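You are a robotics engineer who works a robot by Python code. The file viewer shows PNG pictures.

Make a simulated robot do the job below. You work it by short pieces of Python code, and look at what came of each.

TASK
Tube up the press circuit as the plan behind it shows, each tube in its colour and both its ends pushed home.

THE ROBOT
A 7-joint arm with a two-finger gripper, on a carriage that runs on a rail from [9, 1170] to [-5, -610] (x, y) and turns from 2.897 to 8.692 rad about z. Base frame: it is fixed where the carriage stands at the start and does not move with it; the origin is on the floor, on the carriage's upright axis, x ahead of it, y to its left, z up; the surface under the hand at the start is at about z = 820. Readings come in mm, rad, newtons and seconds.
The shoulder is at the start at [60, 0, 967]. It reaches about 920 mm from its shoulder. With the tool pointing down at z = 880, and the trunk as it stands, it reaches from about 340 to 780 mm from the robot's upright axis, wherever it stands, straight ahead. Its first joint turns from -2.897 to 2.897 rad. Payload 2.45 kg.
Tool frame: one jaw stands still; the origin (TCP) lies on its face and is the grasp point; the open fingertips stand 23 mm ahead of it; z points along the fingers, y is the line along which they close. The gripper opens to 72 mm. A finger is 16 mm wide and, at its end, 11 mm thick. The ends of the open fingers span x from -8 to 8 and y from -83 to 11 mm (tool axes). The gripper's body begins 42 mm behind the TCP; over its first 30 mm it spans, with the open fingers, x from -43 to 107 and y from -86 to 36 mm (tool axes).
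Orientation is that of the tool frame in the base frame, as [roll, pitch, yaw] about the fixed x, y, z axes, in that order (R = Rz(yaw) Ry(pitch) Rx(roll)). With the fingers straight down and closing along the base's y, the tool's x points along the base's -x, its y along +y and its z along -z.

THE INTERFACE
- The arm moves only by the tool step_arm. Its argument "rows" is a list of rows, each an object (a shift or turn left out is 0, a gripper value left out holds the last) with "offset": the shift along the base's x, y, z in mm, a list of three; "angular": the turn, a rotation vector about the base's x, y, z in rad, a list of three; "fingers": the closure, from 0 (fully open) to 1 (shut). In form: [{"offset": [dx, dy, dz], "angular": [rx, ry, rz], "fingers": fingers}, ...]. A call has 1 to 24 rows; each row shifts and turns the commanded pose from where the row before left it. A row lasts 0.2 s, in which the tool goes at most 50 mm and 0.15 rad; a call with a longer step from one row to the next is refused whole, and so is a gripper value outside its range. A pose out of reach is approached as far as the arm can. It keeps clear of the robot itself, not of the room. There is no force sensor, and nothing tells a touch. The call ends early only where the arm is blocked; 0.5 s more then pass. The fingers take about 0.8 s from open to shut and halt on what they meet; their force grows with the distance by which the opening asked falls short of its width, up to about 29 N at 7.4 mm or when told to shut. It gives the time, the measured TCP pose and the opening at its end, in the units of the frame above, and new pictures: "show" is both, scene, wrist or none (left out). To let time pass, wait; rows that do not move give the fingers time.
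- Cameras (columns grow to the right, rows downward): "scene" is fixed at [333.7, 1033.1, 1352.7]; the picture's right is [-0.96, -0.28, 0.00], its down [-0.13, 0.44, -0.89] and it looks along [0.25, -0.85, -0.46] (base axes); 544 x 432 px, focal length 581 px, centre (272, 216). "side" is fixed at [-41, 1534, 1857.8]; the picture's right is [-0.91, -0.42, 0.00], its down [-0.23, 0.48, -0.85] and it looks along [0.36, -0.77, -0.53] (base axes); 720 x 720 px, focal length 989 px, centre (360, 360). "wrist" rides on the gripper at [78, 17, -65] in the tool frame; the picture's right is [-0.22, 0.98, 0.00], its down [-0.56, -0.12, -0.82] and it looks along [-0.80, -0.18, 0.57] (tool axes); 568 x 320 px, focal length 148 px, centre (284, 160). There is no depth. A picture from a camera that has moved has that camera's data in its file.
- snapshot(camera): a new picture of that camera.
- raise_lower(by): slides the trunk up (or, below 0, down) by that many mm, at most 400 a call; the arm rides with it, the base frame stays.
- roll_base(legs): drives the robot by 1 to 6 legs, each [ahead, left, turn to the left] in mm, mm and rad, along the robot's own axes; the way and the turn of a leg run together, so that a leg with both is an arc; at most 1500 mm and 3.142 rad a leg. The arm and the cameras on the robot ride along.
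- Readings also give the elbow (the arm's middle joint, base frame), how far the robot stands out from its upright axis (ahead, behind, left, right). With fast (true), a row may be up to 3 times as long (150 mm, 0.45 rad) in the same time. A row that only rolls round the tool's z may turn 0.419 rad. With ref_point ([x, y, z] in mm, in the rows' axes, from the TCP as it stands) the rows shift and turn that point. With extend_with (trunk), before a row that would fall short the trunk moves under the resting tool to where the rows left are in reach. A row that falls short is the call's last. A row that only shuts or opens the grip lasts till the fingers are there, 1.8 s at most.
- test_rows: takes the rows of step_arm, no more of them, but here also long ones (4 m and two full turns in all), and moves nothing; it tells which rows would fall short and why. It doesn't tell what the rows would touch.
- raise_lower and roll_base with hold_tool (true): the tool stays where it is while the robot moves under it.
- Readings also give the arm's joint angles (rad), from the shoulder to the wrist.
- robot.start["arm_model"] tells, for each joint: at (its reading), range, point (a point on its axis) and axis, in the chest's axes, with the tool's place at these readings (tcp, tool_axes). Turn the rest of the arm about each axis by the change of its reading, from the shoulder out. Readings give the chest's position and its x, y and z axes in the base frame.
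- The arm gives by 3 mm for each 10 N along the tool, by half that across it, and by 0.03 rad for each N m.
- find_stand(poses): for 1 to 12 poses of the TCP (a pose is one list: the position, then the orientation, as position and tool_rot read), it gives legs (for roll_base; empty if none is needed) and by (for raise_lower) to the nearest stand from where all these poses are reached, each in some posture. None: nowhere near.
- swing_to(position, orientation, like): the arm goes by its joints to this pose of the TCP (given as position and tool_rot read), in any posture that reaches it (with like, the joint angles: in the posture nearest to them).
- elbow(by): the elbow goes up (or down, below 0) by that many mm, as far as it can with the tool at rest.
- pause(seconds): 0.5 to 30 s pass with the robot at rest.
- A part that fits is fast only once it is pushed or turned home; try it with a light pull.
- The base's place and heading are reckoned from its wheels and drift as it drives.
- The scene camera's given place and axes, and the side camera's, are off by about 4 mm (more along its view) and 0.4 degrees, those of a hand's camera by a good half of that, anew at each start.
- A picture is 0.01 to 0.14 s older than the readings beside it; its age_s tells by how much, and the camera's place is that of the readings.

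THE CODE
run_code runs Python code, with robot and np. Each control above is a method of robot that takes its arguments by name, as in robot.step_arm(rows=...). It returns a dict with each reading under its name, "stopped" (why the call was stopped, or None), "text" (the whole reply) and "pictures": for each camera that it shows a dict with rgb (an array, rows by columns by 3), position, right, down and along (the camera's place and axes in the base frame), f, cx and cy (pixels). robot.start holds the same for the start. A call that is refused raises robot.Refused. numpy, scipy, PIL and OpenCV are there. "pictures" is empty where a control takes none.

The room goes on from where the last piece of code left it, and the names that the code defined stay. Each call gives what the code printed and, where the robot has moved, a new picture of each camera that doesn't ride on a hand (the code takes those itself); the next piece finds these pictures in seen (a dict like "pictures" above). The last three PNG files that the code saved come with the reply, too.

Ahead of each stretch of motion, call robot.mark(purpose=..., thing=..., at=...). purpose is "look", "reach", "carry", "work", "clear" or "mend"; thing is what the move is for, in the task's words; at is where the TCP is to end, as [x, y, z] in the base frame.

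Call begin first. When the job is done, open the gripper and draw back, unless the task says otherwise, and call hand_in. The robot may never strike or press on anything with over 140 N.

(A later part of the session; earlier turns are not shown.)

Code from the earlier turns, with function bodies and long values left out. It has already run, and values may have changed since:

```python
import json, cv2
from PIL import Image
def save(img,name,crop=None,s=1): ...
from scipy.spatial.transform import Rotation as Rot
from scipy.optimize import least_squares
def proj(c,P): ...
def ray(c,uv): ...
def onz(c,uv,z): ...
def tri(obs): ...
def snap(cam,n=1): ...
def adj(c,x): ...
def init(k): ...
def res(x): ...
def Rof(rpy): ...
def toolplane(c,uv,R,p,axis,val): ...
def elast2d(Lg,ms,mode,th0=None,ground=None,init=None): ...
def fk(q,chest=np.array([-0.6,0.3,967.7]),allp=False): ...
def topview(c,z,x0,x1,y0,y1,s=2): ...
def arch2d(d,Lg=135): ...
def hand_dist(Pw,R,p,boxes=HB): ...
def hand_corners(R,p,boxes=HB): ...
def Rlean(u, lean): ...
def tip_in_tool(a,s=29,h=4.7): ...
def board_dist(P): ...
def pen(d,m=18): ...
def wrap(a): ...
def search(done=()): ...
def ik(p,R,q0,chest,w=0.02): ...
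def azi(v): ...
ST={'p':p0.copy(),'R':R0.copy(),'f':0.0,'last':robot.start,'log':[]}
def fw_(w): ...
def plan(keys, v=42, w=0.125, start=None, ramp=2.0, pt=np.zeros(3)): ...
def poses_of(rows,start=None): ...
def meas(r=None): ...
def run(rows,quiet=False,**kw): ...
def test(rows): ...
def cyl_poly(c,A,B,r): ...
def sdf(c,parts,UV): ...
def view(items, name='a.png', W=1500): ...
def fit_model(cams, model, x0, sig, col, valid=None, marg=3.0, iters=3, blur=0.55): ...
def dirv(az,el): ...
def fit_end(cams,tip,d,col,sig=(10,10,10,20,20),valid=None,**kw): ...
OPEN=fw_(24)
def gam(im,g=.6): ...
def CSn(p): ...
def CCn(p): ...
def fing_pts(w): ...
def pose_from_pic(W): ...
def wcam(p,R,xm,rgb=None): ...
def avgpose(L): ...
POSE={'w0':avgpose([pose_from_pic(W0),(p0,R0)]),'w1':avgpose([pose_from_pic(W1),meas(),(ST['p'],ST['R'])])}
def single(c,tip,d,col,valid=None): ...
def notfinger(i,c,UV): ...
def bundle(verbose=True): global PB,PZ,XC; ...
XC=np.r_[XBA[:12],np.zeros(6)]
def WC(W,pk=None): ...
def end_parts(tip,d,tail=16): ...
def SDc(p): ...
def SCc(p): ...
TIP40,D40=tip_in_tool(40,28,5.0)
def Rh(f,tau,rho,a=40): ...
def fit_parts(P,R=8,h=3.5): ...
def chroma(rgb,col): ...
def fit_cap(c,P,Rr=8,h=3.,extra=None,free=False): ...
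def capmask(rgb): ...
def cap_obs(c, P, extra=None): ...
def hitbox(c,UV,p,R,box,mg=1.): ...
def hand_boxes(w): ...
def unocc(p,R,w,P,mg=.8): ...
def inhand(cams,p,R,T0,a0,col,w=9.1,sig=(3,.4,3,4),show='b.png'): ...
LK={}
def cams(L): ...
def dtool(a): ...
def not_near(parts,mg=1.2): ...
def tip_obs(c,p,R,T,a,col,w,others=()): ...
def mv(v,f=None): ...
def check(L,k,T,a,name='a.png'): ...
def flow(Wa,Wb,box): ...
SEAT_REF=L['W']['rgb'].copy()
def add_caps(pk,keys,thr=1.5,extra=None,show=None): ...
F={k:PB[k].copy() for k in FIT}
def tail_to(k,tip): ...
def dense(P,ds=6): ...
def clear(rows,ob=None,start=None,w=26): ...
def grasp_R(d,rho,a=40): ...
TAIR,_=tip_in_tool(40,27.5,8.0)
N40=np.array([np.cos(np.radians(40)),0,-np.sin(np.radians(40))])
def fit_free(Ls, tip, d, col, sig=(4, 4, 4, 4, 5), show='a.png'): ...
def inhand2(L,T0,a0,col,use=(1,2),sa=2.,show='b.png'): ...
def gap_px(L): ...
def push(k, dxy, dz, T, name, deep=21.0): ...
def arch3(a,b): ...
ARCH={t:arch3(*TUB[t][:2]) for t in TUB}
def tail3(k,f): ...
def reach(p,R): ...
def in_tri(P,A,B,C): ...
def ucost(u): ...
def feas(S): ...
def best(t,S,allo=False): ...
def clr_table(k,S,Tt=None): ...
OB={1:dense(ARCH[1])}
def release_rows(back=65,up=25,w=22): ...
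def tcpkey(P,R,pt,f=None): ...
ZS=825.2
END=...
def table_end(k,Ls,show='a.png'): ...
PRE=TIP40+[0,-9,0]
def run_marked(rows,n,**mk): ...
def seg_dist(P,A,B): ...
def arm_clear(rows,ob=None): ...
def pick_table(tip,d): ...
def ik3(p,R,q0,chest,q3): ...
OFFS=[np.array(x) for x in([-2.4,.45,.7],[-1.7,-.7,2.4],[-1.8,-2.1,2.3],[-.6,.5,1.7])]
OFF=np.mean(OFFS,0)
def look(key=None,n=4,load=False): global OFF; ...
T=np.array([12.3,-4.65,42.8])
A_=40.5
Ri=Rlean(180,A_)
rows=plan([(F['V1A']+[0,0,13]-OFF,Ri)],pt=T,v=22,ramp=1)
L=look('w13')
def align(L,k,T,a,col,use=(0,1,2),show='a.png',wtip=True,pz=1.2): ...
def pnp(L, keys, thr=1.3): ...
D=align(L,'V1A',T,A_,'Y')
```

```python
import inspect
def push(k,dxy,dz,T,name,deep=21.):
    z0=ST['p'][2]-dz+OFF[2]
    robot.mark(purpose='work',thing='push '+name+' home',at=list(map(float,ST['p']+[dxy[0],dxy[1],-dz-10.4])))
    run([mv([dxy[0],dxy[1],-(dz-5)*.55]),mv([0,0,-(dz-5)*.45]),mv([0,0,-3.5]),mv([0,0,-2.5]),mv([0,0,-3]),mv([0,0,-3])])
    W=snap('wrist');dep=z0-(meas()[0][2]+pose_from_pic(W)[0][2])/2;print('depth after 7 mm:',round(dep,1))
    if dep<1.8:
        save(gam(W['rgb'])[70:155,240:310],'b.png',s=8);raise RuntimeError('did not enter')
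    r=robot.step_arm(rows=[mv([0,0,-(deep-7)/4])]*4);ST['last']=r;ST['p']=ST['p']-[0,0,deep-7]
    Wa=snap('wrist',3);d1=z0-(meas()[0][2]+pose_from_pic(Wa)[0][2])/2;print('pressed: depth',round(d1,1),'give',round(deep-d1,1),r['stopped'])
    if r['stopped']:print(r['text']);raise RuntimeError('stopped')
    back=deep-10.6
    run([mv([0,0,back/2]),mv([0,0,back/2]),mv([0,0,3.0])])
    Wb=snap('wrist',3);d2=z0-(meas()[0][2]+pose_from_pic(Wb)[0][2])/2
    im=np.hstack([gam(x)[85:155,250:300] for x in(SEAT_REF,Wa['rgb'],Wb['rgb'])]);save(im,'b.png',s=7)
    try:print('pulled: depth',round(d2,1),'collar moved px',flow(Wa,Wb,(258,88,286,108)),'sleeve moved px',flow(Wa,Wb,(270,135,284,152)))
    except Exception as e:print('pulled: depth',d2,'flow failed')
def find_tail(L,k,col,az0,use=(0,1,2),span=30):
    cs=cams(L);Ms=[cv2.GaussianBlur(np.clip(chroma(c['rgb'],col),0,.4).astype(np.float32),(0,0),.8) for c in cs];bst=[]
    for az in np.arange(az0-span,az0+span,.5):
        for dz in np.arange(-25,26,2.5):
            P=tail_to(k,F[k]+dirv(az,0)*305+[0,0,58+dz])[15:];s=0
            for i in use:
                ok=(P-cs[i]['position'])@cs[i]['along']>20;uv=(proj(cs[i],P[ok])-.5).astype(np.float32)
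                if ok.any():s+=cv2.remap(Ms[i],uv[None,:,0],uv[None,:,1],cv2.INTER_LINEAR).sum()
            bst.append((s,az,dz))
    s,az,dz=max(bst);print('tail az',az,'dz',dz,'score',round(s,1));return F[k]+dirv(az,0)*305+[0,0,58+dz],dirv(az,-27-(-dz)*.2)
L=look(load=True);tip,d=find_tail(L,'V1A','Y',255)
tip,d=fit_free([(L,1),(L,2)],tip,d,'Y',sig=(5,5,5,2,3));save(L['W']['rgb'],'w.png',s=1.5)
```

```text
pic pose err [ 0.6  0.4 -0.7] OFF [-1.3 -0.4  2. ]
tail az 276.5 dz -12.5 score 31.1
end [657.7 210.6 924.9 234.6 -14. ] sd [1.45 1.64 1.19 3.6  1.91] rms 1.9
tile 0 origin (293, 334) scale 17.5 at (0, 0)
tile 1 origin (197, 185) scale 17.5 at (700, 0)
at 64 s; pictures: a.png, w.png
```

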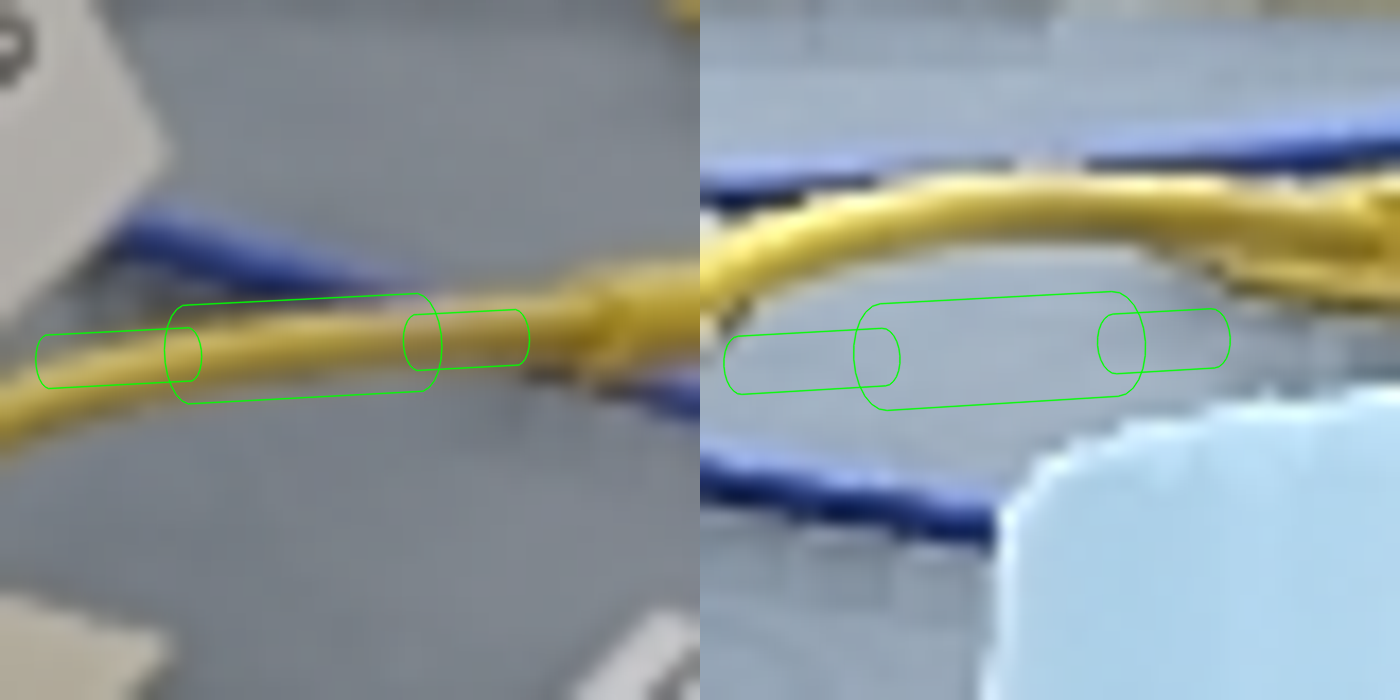

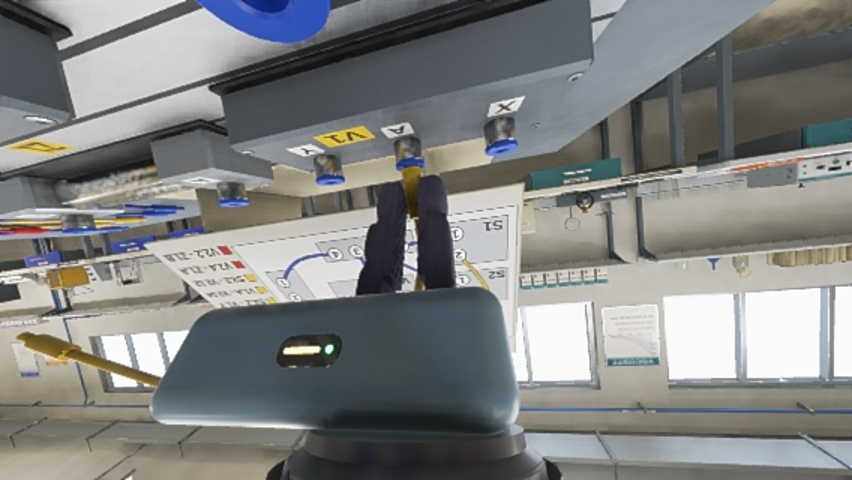

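```python
cs=cams(L)
E,e=tri([(cs[0],(17/1.5,336/1.5)),(cs[1],(343,352)),(cs[2],(248,199))]);print(E,e)
tip,d=fit_free([(L,0),(L,1),(L,2)],E,dirv(azi(E-F['V1A']),-20),'Y',sig=(5,5,5,3,8))
print(np.linalg.norm((tip-F['V1A'])[:2]),azi(tip-F['V1A']))
def find_tail(L,k,col,az0,use=(0,1,2),span=25,dzs=(-30,70)):
    cs=cams(L);Ms=[cv2.GaussianBlur(np.clip(chroma(c['rgb'],col),0,.4).astype(np.float32),(0,0),.8) for c in cs];bst=[]
    for az in np.arange(az0-span,az0+span,.5):
        for dz in np.arange(dzs[0],dzs[1],3):
            P=tail_to(k,F[k]+dirv(az,0)*305+[0,0,58+dz])[15:];s=0
            for i in use:
                ok=(P-cs[i]['position'])@cs[i]['along']>20;uv=(proj(cs[i],P[ok])-.5).astype(np.float32)
                if ok.any():s+=cv2.remap(Ms[i],uv[None,:,0],uv[None,:,1],cv2.INTER_LINEAR).sum()
            bst.append((s,az,dz))
    s,az,dz=max(bst);print('tail az',az,'dz',dz,'score',round(s,1));return F[k]+dirv(az,0)*305+[0,0,58+dz],dirv(az,-27+dz*.2)
print(find_tail(L,'V1A','Y',260))
```

```text
[616.86821453 218.82794665 944.22776775] [array([-8.68,  1.34]), array([-2.09, -0.41]), array([-0.37, -0.11])]
Traceback (most recent call last):
  File "code49", line 3, in <module>
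    tip,d=fit_free([(L,0),(L,1),(L,2)],E,dirv(azi(E-F['V1A']),-20),'Y',sig=(5,5,5,3,8))
          ~~~~~~~~^^^^^^^^^^^^^^^^^^^^^^^^^^^^^^^^^^^^^^^^^^^^^^^^^^^^^^^^^^^^^^^^^^^^^
  File "code33", line 4, in fit_free
    tip,d=fit_end(cc,tip,d,col,sig=sig,valid=lambda i,c,UV:ocs[i](i,c,UV))
          ~~~~~~~^^^^^^^^^^^^^^^^^^^^^^^^^^^^^^^^^^^^^^^^^^^^^^^^^^^^^^^^^
  File "code11", line 100, in fit_end
    x,sd_,rms=fit_model(cams,lambda x,i:end_parts(x[:3],dirv(x[3],x[4])),np.r_[tip,azi(d),np.degrees(np.arcsin(d[2]))],sig,col,valid,**kw)
              ~~~~~~~~~^^^^^^^^^^^^^^^^^^^^^^^^^^^^^^^^^^^^^^^^^^^^^^^^^^^^^^^^^^^^^^^^^^^^^^^^^^^^^^^^^^^^^^^^^^^^^^^^^^^^^^^^^^^^^^^^^^^
  File "code11", line 91, in fit_model
    fg=np.percentile(m,85);bg=np.percentile(m,30)
IndexError: index -1 is out of bounds for axis 0 with size 0
at 64 s; pictures: none, as the robot has not moved
```

```python
def tri2(obs):
    P=tri(obs)[0];s=least_squares(lambda P:np.concatenate([proj(c,P)[0]-uv for c,uv in obs]),P);print('tri',s.x.round(1),s.fun.round(1));return s.x
E=tri2([(cs[0],(17/1.5,336/1.5)),(cs[1],(343,352)),(cs[2],(248,199))])
tip,d=fit_free([(L,0),(L,1),(L,2)],E,dirv(azi(E-F['V1A']),-22),'Y',sig=(5,5,5,3,8))
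print(np.linalg.norm((tip-F['V1A'])[:2]),azi(tip-F['V1A']))
```

```text
tri [620.2 219.5 944.5] [-1.9 -0.1 -4.  -0.8 -2.4 -0.3]
end [621.6 224.2 946.1 263.8 -26.3] sd [0.13 0.29 0.12 0.3  0.34] rms 0.54
tile 0 origin (-1, 198) scale 7.576 at (0, 0)
tile 1 origin (311, 332) scale 12.5 at (500, 0)
tile 2 origin (219, 178) scale 12.5 at (1000, 0)
293.45848194815676 265.67919399703925
at 64 s; pictures: a.png
```

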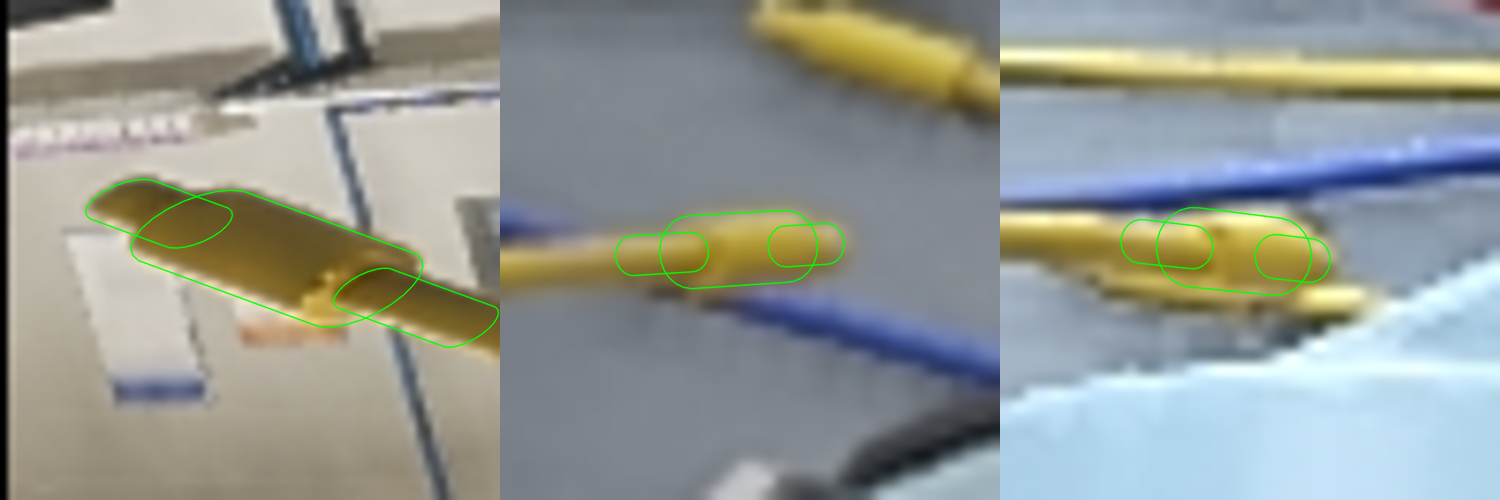

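```python
def plan_to_free(k,tip,d,rho,mids,back=65,up=25):
    OB['tail']=tail_to(k,tip);Rg=grasp_R(d,rho);rows,st,keys=release_rows(back,up)
    keys=keys+mids+[tcpkey(tip+Rg@(N40*32+[0,7,0])-OFF,Rg,TAIR,fw_(26))]
    rr=rows+plan(keys,start=st);clear(rr[4:],start=poses_of(rr[:4])[-1]);arm_clear(rr);t=test(rr);return rr,('every' in t)
rows,ok=plan_to_free('V1A',tip,d,0,[((575,400,1045),Rlean(215,15))])
if ok:
    robot.mark(purpose='clear',thing='yellow tube in V1.A',at=list(map(float,poses_of(rows[:7])[-1][0])))
    print(len(rows))
```

```text
18 rows; clearance {1: (22, 4), 'tail': (11, 0), 'board': 102, 'zmin': 893}
forearm clearance {1: (-5, 2), 'tail': (101, 0)} q end [-0.84  1.02 -0.7   1.2  -0.21  1.5  -1.62] elbow [ 319.  254. 1278.]
test: every row is in reach
22
at 64 s; pictures: scene, side
```

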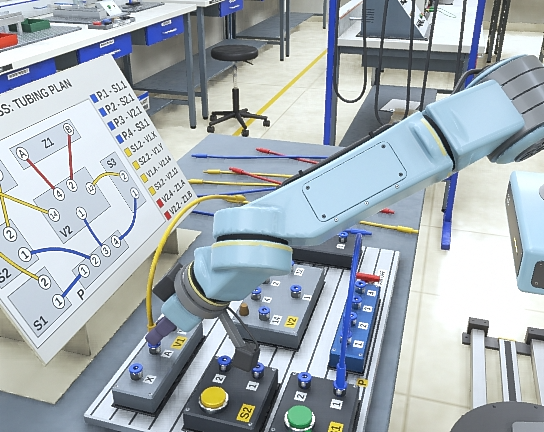

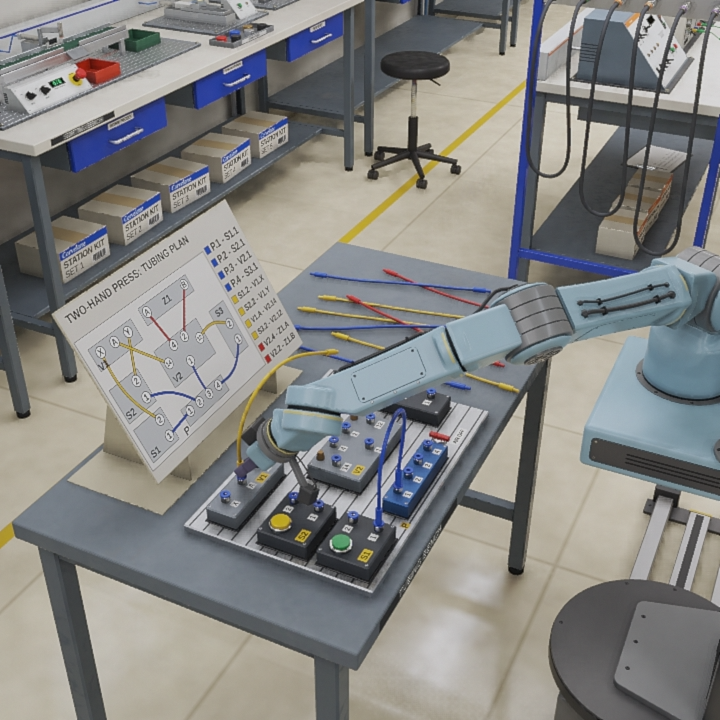

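```python
run_marked(rows,7,purpose='reach',thing='free end of the yellow tube',at=list(map(float,tip-grasp_R(d,0)@TAIR)))
L=look('w14',n=1);save(L['W']['rgb'],'w.png',s=2)
import time
time.sleep(1.0)
L2=look(n=1)
view([(c,tip-20*d,h,end_parts(tip,d)) for LL in(L,L2) for c,h in zip(cams(LL),(45,25,25))],W=1200)
```

```text
t 70.1 pos [ 612.6  242.3 1003.8] err [-0.1  0.5  1.7] [0.    0.001 0.003] w 25.9 q [-0.57  0.93 -0.11  1.2  -0.7   1.52 -1.31] stop None
pic pose err [-0.1  1.2 -0.1] OFF [-1.1 -0.1  1.8]
pic pose err [-0.1  1.2 -0.1] OFF [-0.9  0.   1.6]
tile 0 origin (230, 83) scale 4.444 at (0, 0)
tile 1 origin (306, 327) scale 8.0 at (400, 0)
tile 2 origin (214, 173) scale 8.0 at (800, 0)
tile 3 origin (230, 83) scale 4.444 at (0, 400)
tile 4 origin (306, 327) scale 8.0 at (400, 400)
tile 5 origin (214, 173) scale 8.0 at (800, 400)
at 70 s; pictures: scene, side, w.png, a.png
```

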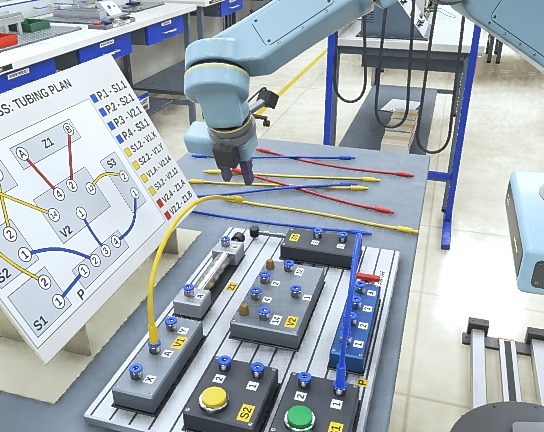

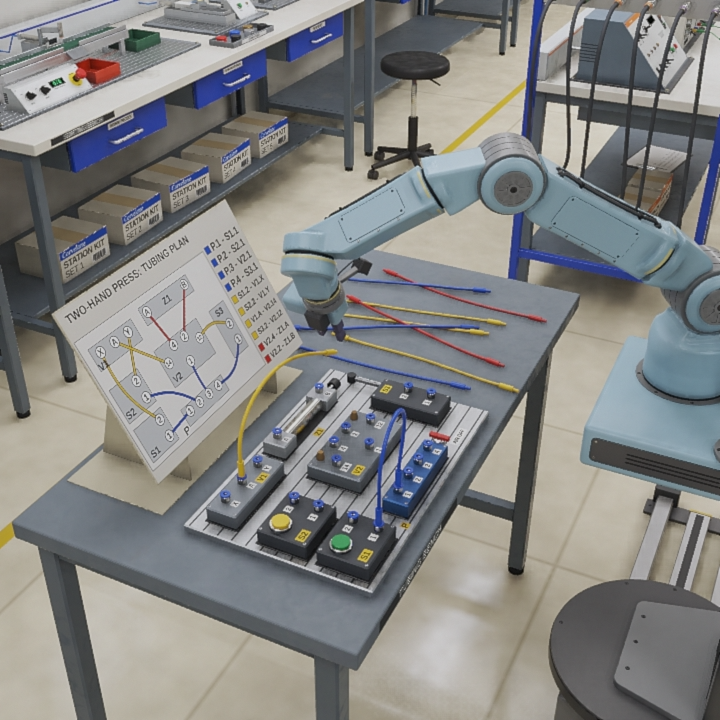

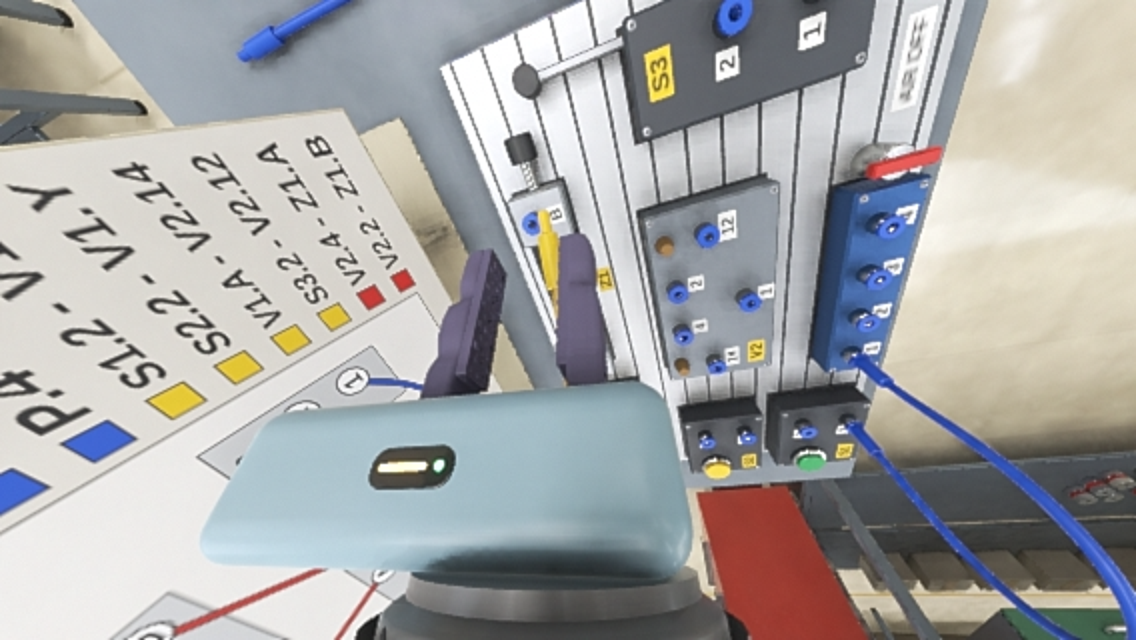

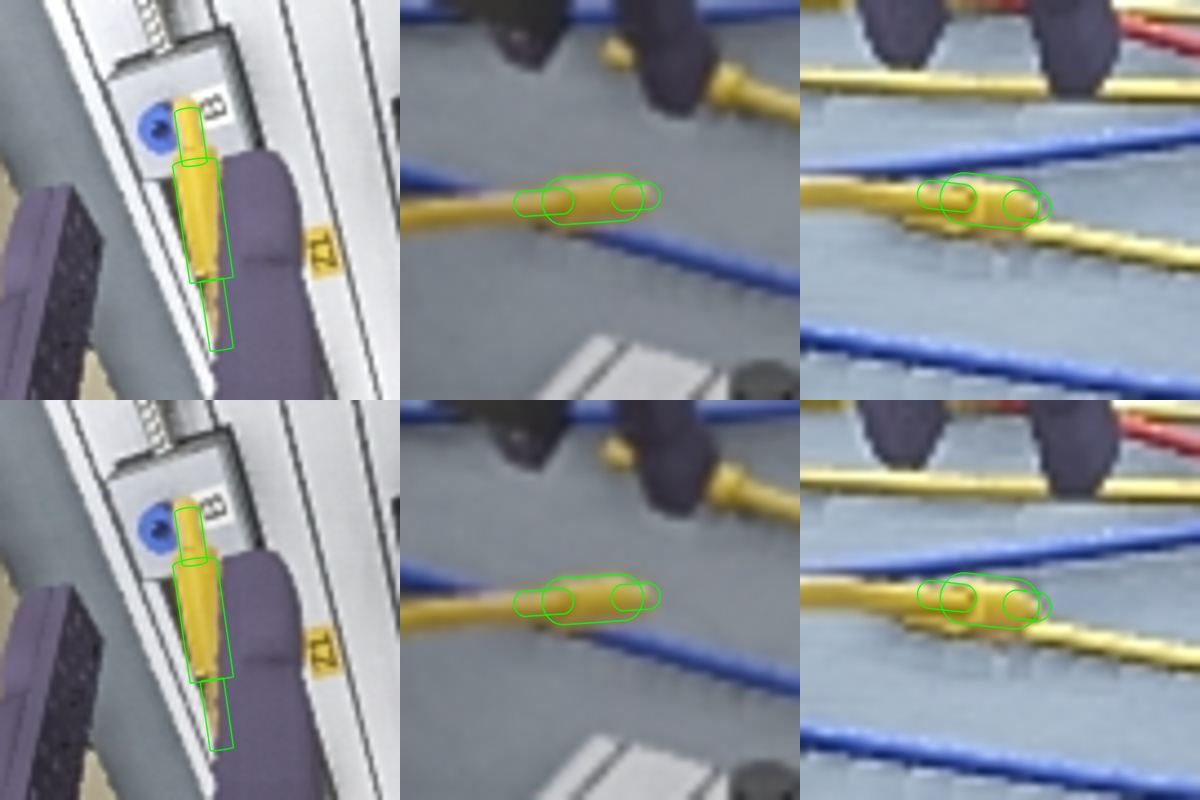

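```python
def grab_free(tip,d,rho):
    Rg=grasp_R(d,rho);g=tip-OFF
    rows=plan([(g+Rg@(N40*12+[0,5.5,0]),Rg),(g+Rg@[0,2,0],Rg)],pt=TAIR,v=14,ramp=1)
    rows+=[mv(Rg@[0,-1,0],fw_(14)),mv([0,0,0],1)];r=run(rows)
    if not 7.5<r['width']<10.5:raise RuntimeError('grip width')
    OB.pop('tail',None);return Rg
tip,d=fit_free([(L2,0),(L2,1)],tip+[0,-2,0],d,'Y',show=None)
grab_free(tip,d,0)
Ri=Rlean(215,40)
rows=plan([((585,315,968),Rh(65,28,-8)),(F['V214']+[2,-8,55],Ri)],pt=TAIR);clear(rows);arm_clear(rows)
if 'every' in test(rows):
    robot.mark(purpose='carry',thing='yellow tube, second end to V2.14',at=list(map(float,F['V214']-[0,0,10.5]-Ri@TAIR)))
    r=run(rows);L=look('w15');T1,nn=inhand2(L,TAIR,40,'Y')
```

```text
end [621.4 222.6 945.4 264.1 -25.7] sd [0.14 0.15 0.34 0.41 0.78] rms 0.47
t 71.6 pos [618.2 253.2 974. ] err [-1.3 -0.3  1.2] [ 0.    -0.001 -0.001] w 9.1 q [-0.58  1.   -0.11  1.14 -0.7   1.5  -1.28] stop None
14 rows; clearance {1: (45, 13), 'board': 85, 'zmin': 946}
forearm clearance {1: (86, 13)} q end [-0.78  0.72 -0.05  1.89  0.4  -0.2  -0.17] elbow [ 273.  207. 1371.]
test: every row is in reach
t 74.9 pos [518.5 399.3 971.8] err [-0.5 -1.2  1.1] [-0.002  0.002  0.002] w 8.9 q [-0.8   0.72 -0.08  1.89  0.3  -0.19 -0.06] stop None
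pic pose err [-1.8  0.9  0.8] OFF [-1.  -0.   1.5]
wrist tip px [271.28  96.3 ] [ 0.42 -0.86] 0.9
wrist only: along, depth [ 1.4  -1.84] [15.29 -4.5  41.18]
cam 1 depth, angle, along [-1.46  1.43 -1.94] [0.21 0.52 0.49] 0.58
cam 2 depth, angle, along [-1.6   0.17 -1.93] [0.18 0.58 0.36] 0.68
tile 0 origin (246, 91) scale 8.929 at (0, 0)
tile 1 origin (313, 396) scale 11.364 at (500, 0)
tile 2 origin (235, 233) scale 8.929 at (1000, 0)
at 75 s; pictures: scene, side, b.png
```

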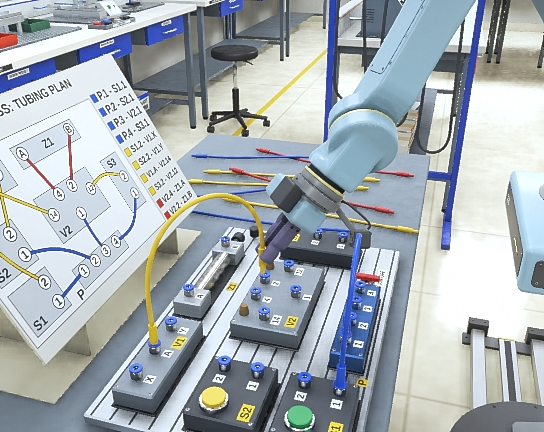

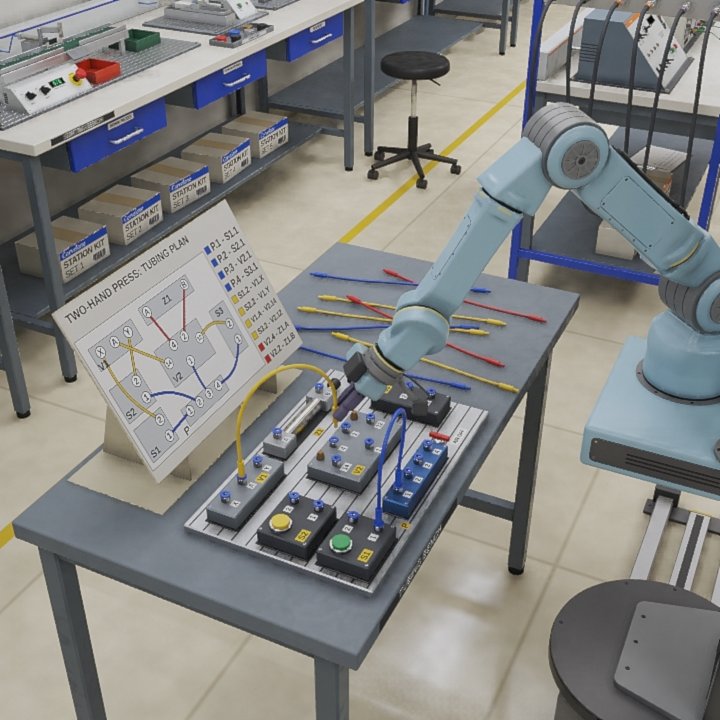

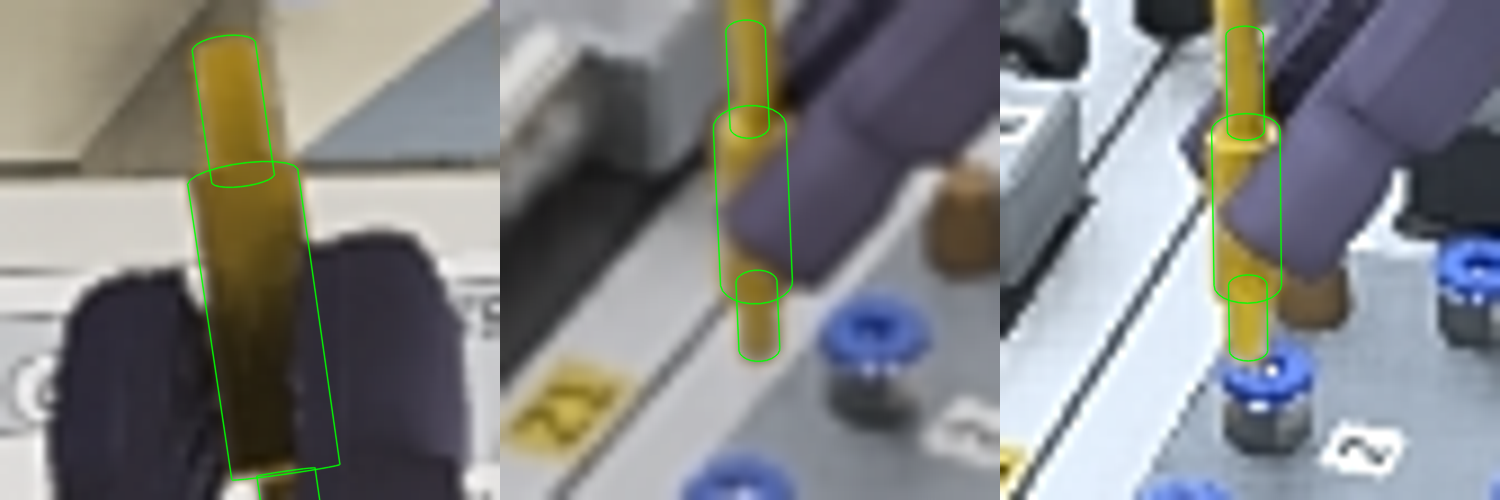

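```python
T=T1-.5*nn;A_=40.4;Ri=Rlean(215,A_)
def hover(k,Ri,T,key,bias=(.8,-.5,.5)):
    run(plan([(F[k]+[0,0,13]-OFF-bias,Ri)],pt=T,v=22,ramp=1));return look(key)
L=hover('V214',Ri,T,'w16')
D=align(L,'V214',T,A_,'Y');x=pnp(L,['V214','V24','V1Y','S22','ZA','S21'])
```

```text
t 75.8 pos [515.  404.9 928.7] err [-0.3 -2.2  0.7] [-0.004 -0.002  0.   ] w 8.9 q [-0.8   0.81 -0.06  1.89  0.32 -0.3  -0.02] stop None
pic pose err [-1.  -2.   0.1] OFF [-0.9 -0.3  1.4]
cam 0 cap shift [1.77 0.25] 0.8 tip shift [-0.02 -0.13] [0.05 0.1 ] 0.36
cam 1 cap shift [-0.08  0.07] 0.4 tip shift [-1.4  -1.48] [0.2 0.4] 0.48
cam 2 cap shift [-0.06  0.  ] 1.1 tip shift [-1.59 -0.61] [0.14 0.26] 0.3
correction [-1.84  1.07  0.84] sd [0.23 0.21 0.31] res [-0.1  0.9 -0.4 -1.4 -0.3 -0.5] tip->hole [ -1.23   1.84 -11.04]
tile 0 origin (241, 62) scale 8.333 at (0, 0)
tile 1 origin (316, 434) scale 12.5 at (500, 0)
tile 2 origin (238, 279) scale 9.615 at (1000, 0)
pnp ['V214', 'V24', 'V1Y', 'S22', 'ZA', 'S21'] hand shift [ 0.68 -1.14 -0.63] [-0.0031 -0.0023  0.0035] sd [0.33 0.22 0.21] res [-0.3  0.1  0.2 -0.1  0.2 -0.   0.  -0.1 -0.   0.3  0.  -0.2]
at 76 s; pictures: scene, side, a.png
```

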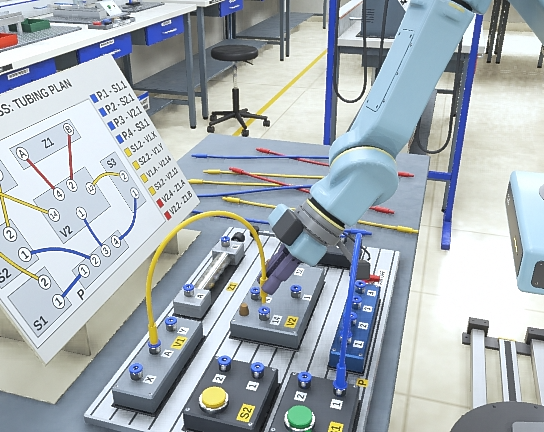

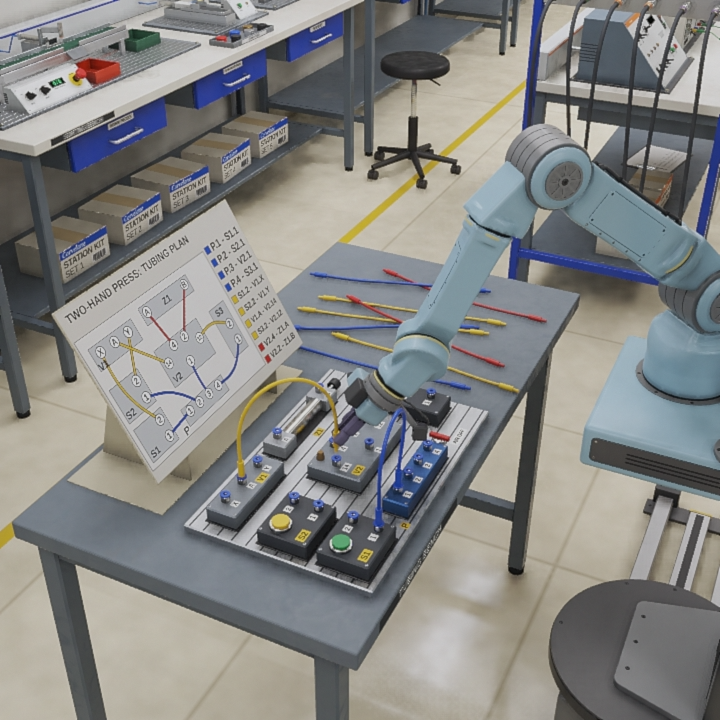

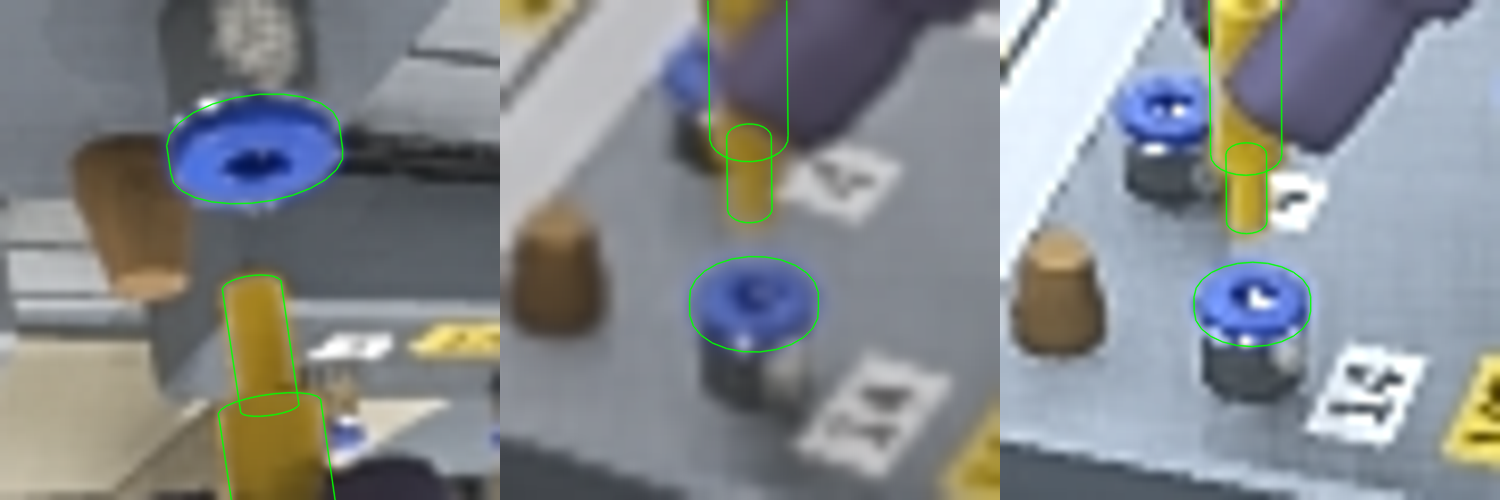

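```python
push('V214',D[:2],-D[2],T,'yellow tube into V2.14')
```

```text
t 77.4 pos [513.4 407.9 913.3] err [-0.6 -1.   3.4] [-0.006 -0.005  0.003] w 8.9 q [-0.81  0.84 -0.06  1.88  0.34 -0.34 -0.01] stop None
depth after 7 mm: 4.4
pressed: depth 11.6 give 9.4 None
t 79.3 pos [513.8 407.3 908.1] err [-0.2 -1.6 -1.2] [-0.005  0.006  0.   ] w 8.9 q [-0.8   0.86 -0.05  1.88  0.33 -0.34 -0.01] stop None
pulled: depth 11.2 collar moved px (array([ 0.04, -0.08]), 0.862) sleeve moved px (array([0.01, 0.39]), 0.969)
at 79 s; pictures: scene, side, b.png
```

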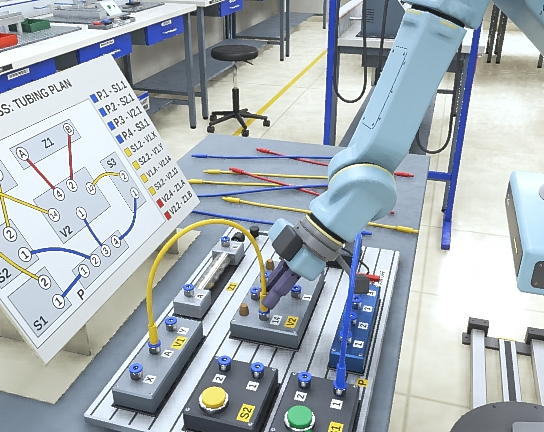

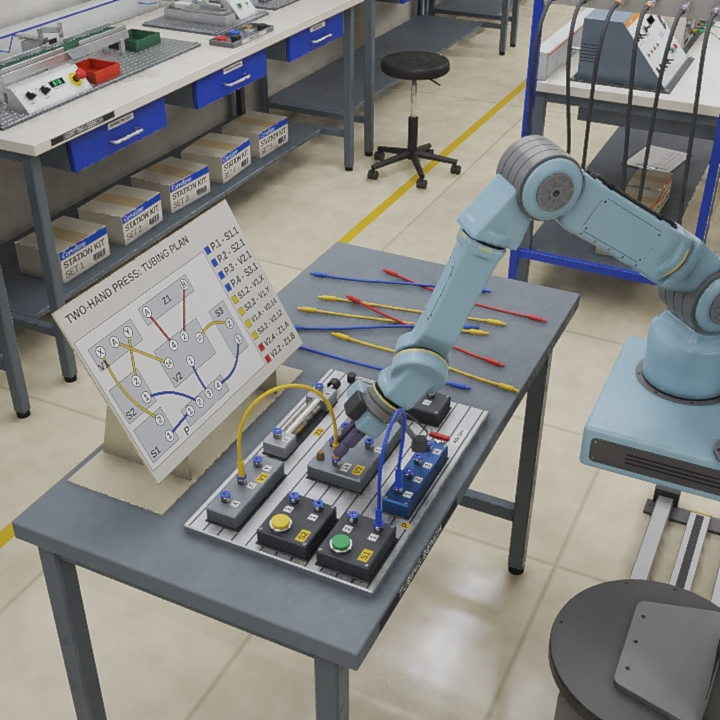

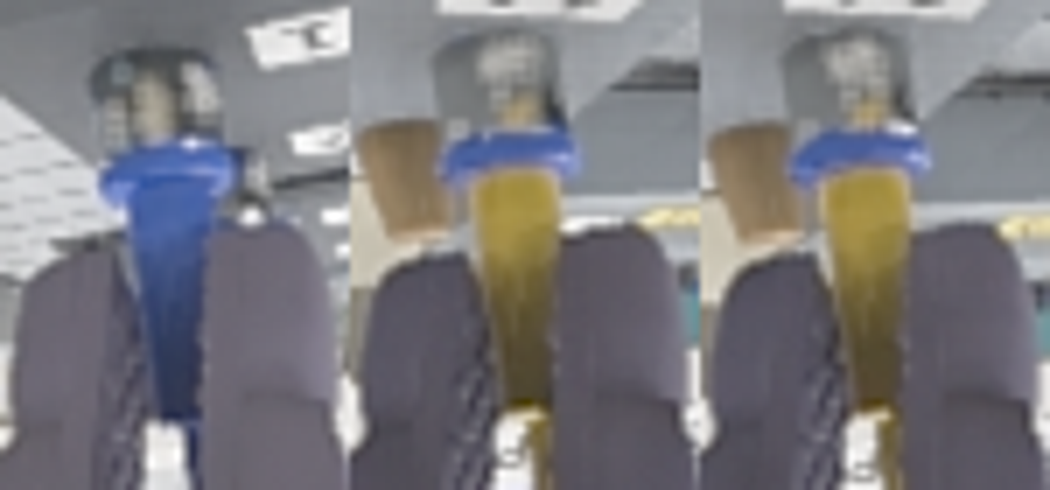

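```python
OB[7]=dense(ARCH[7])
def evalpose(k,u,S,bys=(0,70,130,190,250)):
    R=Rlean(u,40);p=F[k]-[0,0,10.5]-R@TIP40;P=np.vstack([ARCH[t] for t in S]);o=[]
    hc=min(hand_dist(P,R,p+[0,0,dz]).min()-3 for dz in(0,40,100))
    for by in bys:
        ch=np.array([0,by,1090.]);s=''
        for q3 in(-.4,0,.5):
            q=ik3(p,R,np.array([-np.arctan2(p[1]-by,p[0]),1.,q3,1.,-1.2,1.3,1.2]),ch,q3);pp,RR,pts,_=fk(q,ch,True)
            s+=' xx' if np.linalg.norm(pp-p)>1 else '%3d'%min(99,min(seg_dist(P,pts[5],pts[4]).min(),seg_dist(P,pts[4],pts[3]).min())-48)
        o.append(s+' q4 %.1f q7 %.1f'%(q[3],q[6]))
    print('%-4s u%3d hand %3d |'%(k,u,hc),' |'.join(o))
for u in(105,120,135,150):evalpose('S22',u,[1,7])
for u in(75,90,105):evalpose('S21',u,[1,7,6])
for u in(105,120,135):evalpose('V1X',u,[1,7,6,2])
for u in(75,90):evalpose('S12',u,[1,7,6,2])
cs=cams(L);S=snap('side',3);C=snap('scene',3)
def overlay(c,polys,crop,s,name):
    im=np.array(Image.fromarray(c['rgb']).crop(crop).resize((int((crop[2]-crop[0])*s),int((crop[3]-crop[1])*s)),Image.BICUBIC))
    for P in polys:
        for q in (proj(c,P)-crop[:2])*s:cv2.circle(im,(int(q[0]),int(q[1])),2,(0,255,0),-1)
    if name:Image.fromarray(im).save(name)
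    return im
Image.fromarray(np.hstack([overlay(SDc(S),[ARCH[1],ARCH[7]],(220,360,430,540),3.5,None),overlay(SCc(C),[ARCH[1],ARCH[7]],(130,200,380,410),3,None)])).save('a.png')
```

```text
S22  u105 hand  51 |  xx xx xx q4 0.2 q7 1.5 | xx xx xx q4 0.2 q7 1.4 | 61 59 51 q4 0.9 q7 1.8 | 88 85 76 q4 1.2 q7 2.0 | 99 99 91 q4 1.4 q7 2.1
S22  u120 hand  36 |  xx xx xx q4 0.2 q7 1.4 | 37 33 24 q4 0.7 q7 1.6 | 65 61 52 q4 1.1 q7 1.9 | 81 77 68 q4 1.3 q7 2.0 | 90 87 78 q4 1.5 q7 2.1
S22  u135 hand  25 |  xx xx xx q4 0.2 q7 1.2 | 41 38 29 q4 1.0 q7 1.7 | 55 52 43 q4 1.3 q7 1.9 | 63 60 53 q4 1.5 q7 2.0 | 66 65 59 q4 1.7 q7 2.2
S22  u150 hand  18 |  15 12  4 q4 0.8 q7 1.5 | 29 26 19 q4 1.2 q7 1.8 | 34 32 27 q4 1.5 q7 1.9 | 36 35 32 q4 1.7 q7 2.1 | 36 36 34 q4 1.8 q7 2.2
S21  u 75 hand  12 |  xx xx xx q4 0.2 q7 1.8 | xx xx xx q4 0.2 q7 1.6 | 50 50 45 q4 0.7 q7 2.0 | 86 81 67 q4 1.1 q7 2.3 | 88 86 72 q4 1.3 q7 2.4
S21  u 90 hand  20 |  xx xx xx q4 0.2 q7 1.6 | xx xx xx q4 0.2 q7 1.4 | 64 61 51 q4 0.9 q7 2.0 | 90 86 76 q4 1.2 q7 2.2 | 99 99 90 q4 1.4 q7 2.3
S21  u105 hand  11 |  xx xx xx q4 0.2 q7 1.5 | 41 35 23 q4 0.7 q7 1.7 | 71 66 53 q4 1.1 q7 2.0 | 87 82 70 q4 1.3 q7 2.2 | 97 92 82 q4 1.5 q7 2.3
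V1X  u105 hand  38 |  xx xx xx q4 0.2 q7 1.7 | xx xx xx q4 0.2 q7 1.5 | xx xx xx q4 0.2 q7 1.4 | xx xx xx q4 0.2 q7 1.3 | 74 68 53 q4 0.7 q7 1.6
V1X  u120 hand  25 |  xx xx xx q4 0.2 q7 1.5 | xx xx xx q4 0.2 q7 1.4 | xx xx xx q4 0.2 q7 1.3 | 55 51 38 q4 0.6 q7 1.5 | 99 99 78 q4 1.0 q7 1.7
V1X  u135 hand  13 |  xx xx xx q4 0.2 q7 1.4 | xx xx xx q4 0.2 q7 1.3 | 32 29 20 q4 0.5 q7 1.4 | 86 84 70 q4 1.0 q7 1.6 | 99 94 77 q4 1.2 q7 1.8
S12  u 75 hand  12 |  xx xx xx q4 0.2 q7 1.8 | 33 29 19 q4 0.6 q7 2.0 | 69 64 53 q4 1.0 q7 2.3 | 87 82 71 q4 1.3 q7 2.5 | 97 94 83 q4 1.5 q7 2.6
S12  u 90 hand  11 |  xx xx xx q4 0.2 q7 1.6 | 54 47 31 q4 0.8 q7 2.0 | 77 70 55 q4 1.1 q7 2.2 | 89 83 70 q4 1.4 q7 2.4 | 95 91 80 q4 1.6 q7 2.5
at 79 s; pictures: a.png
```

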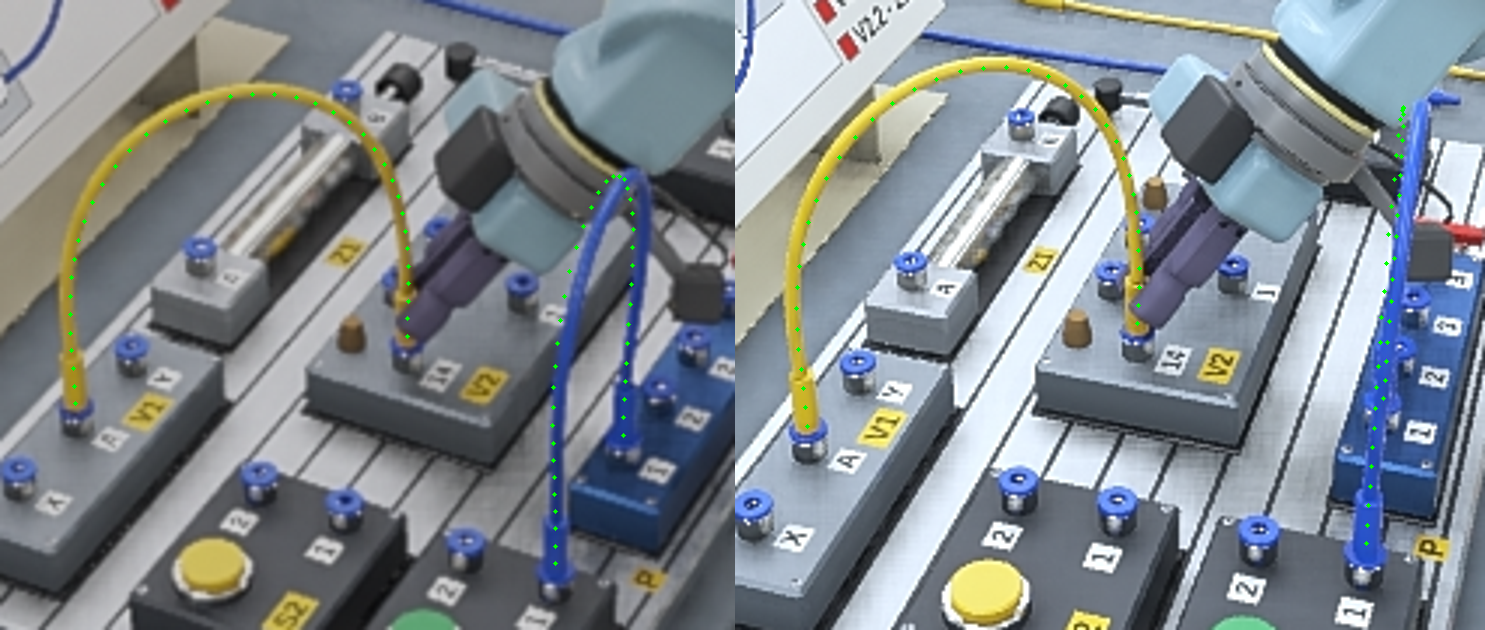

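```python
a1=ARCH[1].copy();a1[:,0]-=8*np.clip((a1[:,2]-900)/140,0,1)**1.5;ARCH[1]=a1;OB[1]=dense(a1)
Lq={'W':snap('wrist'),'S':S,'C':C,'pose':meas(),'w':9}
tip,d=END['Y4n'];tip=np.r_[tip[:2],ZS];Rg=Rlean(azi(d),-50)
rows,st,keys=release_rows(45,35)
keys+=[((450,240,1010),Rlean(198,8),OPEN),((405,90,935),Rlean(181,-32)),tcpkey(tip+[0,0,30]-OFF,Rg,PRE)]
rows=rows+plan(keys,start=st);clear(rows[4:],start=poses_of(rows[:4])[-1]);arm_clear(rows)
if 'every' in test(rows):
    robot.mark(purpose='clear',thing='yellow tube in V2.14',at=list(map(float,keys[1][0])))
    run_marked(rows,7,purpose='reach',thing='yellow tube for S2.2 - V1.Y',at=list(map(float,tip-Rg@TIP40)))
    L=look('w17');tip,d=table_end('Y4n',[(L,0),(L,2)])
```

```text
17 rows; clearance {1: (27, 0), 7: (9, 0), 'board': 183, 'zmin': 849}
forearm clearance {1: (43, 2), 7: (105, 2)} q end [-0.21  0.97 -0.2   1.96 -0.09  1.33 -0.5 ] elbow [ 411.   66. 1290.]
test: every row is in reach
t 84.6 pos [383.2  38.8 870.4] err [-1.8 -1.7  0.7] [0.005 0.002 0.002] w 23.9 q [-0.3   0.99 -0.32  1.96 -0.02  1.37 -0.62] stop None
pic pose err [-2.3  0.2  0.3] OFF [-0.9 -0.3  1.2]
end [341.9  30.6 825.3 174.6  -0.2] sd [0.12 0.11 0.21 0.29 0.47] rms 0.31
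tile 0 origin (240, 96) scale 10.606 at (0, 0)
tile 1 origin (388, 210) scale 17.5 at (700, 0)
at 85 s; pictures: scene, side, a.png
```

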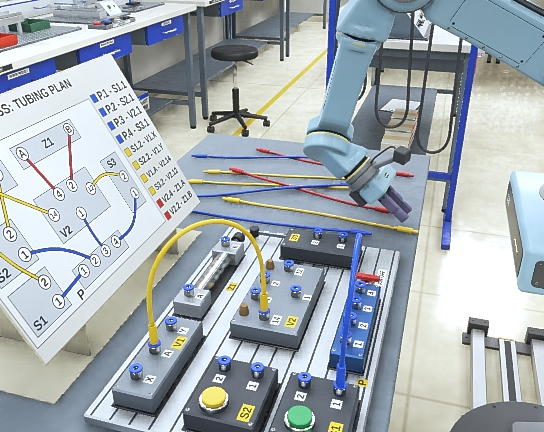

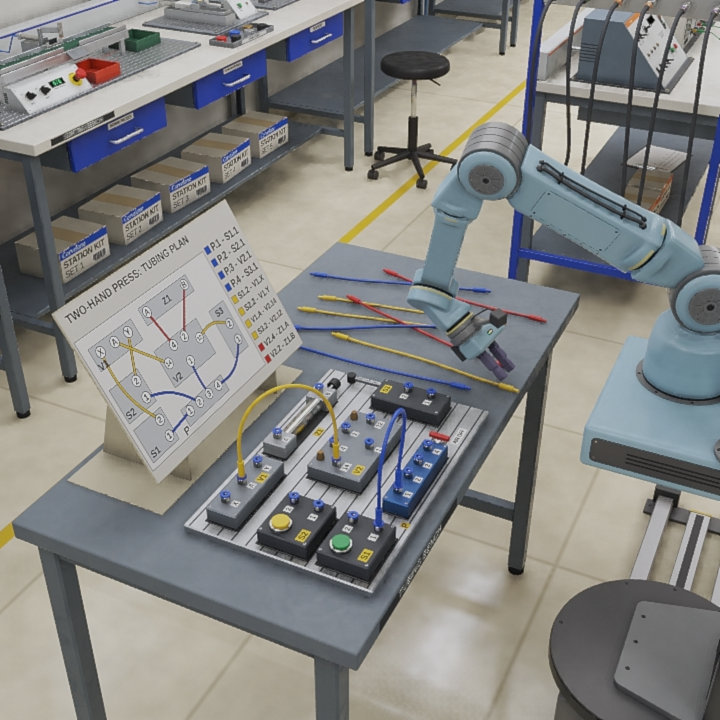

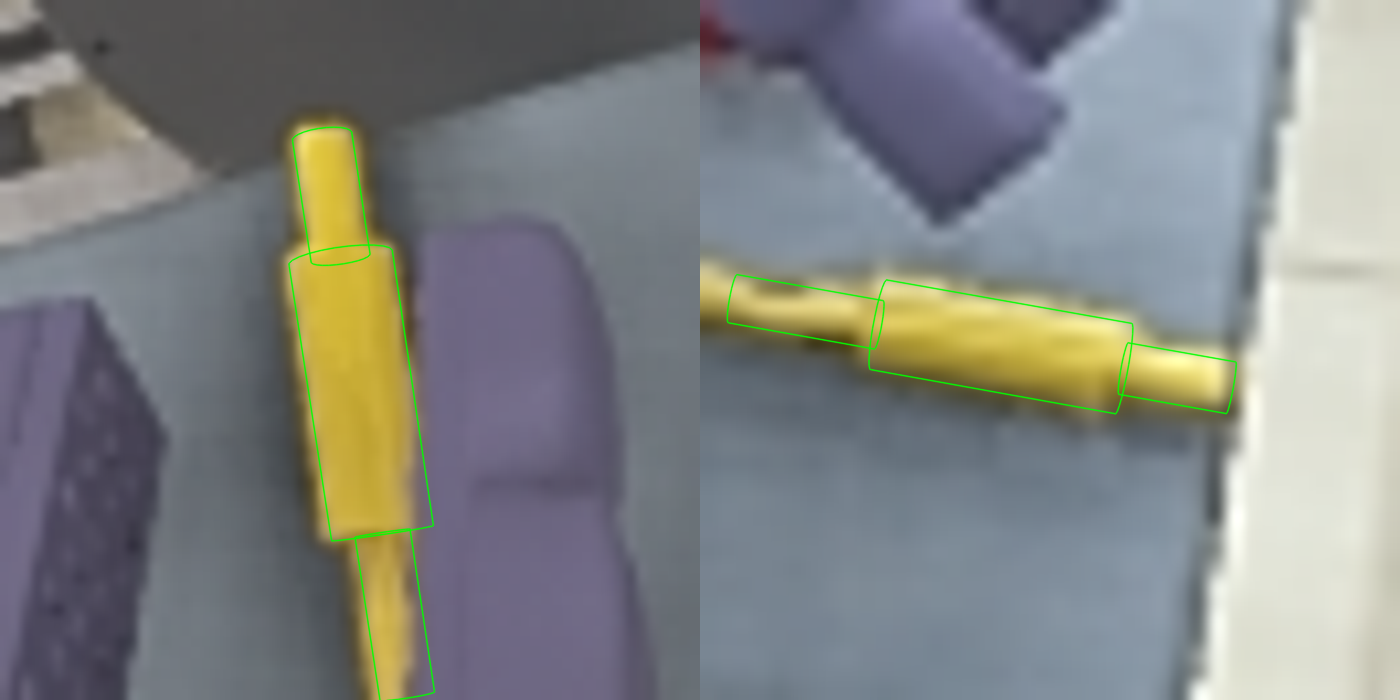

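```python
def pick_table(tip,d):
    Rg=Rlean(azi(d),-50);g=np.r_[tip[:2],824.8]-OFF
    rows=plan([(g+Rg@[0,4,0]+[0,0,12],Rg),(g+Rg@[0,2,0],Rg)],pt=TIP40,v=14,ramp=1)
    rows+=[mv(Rg@[0,-1,0],fw_(14)),mv([0,0,0],1)];r=run(rows)
    if not 7.5<r['width']<10.5:raise RuntimeError('grip width')
    return Rg
f0=azi(d)-180;Rg=pick_table(tip,d)
def Rfu(f,tau,u,a=40): return Rh(f,tau,wrap(u-180-f),a)
keys=[(tip+[0,0,35],Rh(f0,86,0)),((415,40,1000),Rh(f0-18,42,12)),((490,220,1085),Rfu(268,24,160)),((540,480,1075),Rfu(243,14,148)),(F['S22']+[0,0,150],Rfu(242,10,147)),(F['S22']+[0,0,62],Rfu(242,4,147))]
rows=plan(keys,pt=TIP40);clear(rows,w=9);arm_clear(rows)
if 'every' in test(rows):
    robot.mark(purpose='carry',thing='yellow tube, first end to S2.2',at=list(map(float,F['S22']-[0,0,10.5]-Rlean(147,40)@TIP40)))
```

```text
t 86.2 pos [382.   33.5 841.7] err [-1.7  0.4  2.2] [0.003 0.003 0.006] w 9.3 q [-0.28  1.06 -0.31  1.94  0.01  1.32 -0.62] stop None
26 rows; clearance {1: (28, 24), 7: (57, 23), 'board': 175, 'zmin': 822}
forearm clearance {1: (64, 25), 7: (163, 25)} q end [-1.13  1.17 -0.35  0.86 -0.78  1.31  1.42] elbow [ 237.  346. 1216.]
test: every row is in reach
at 86 s; pictures: scene, side
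```

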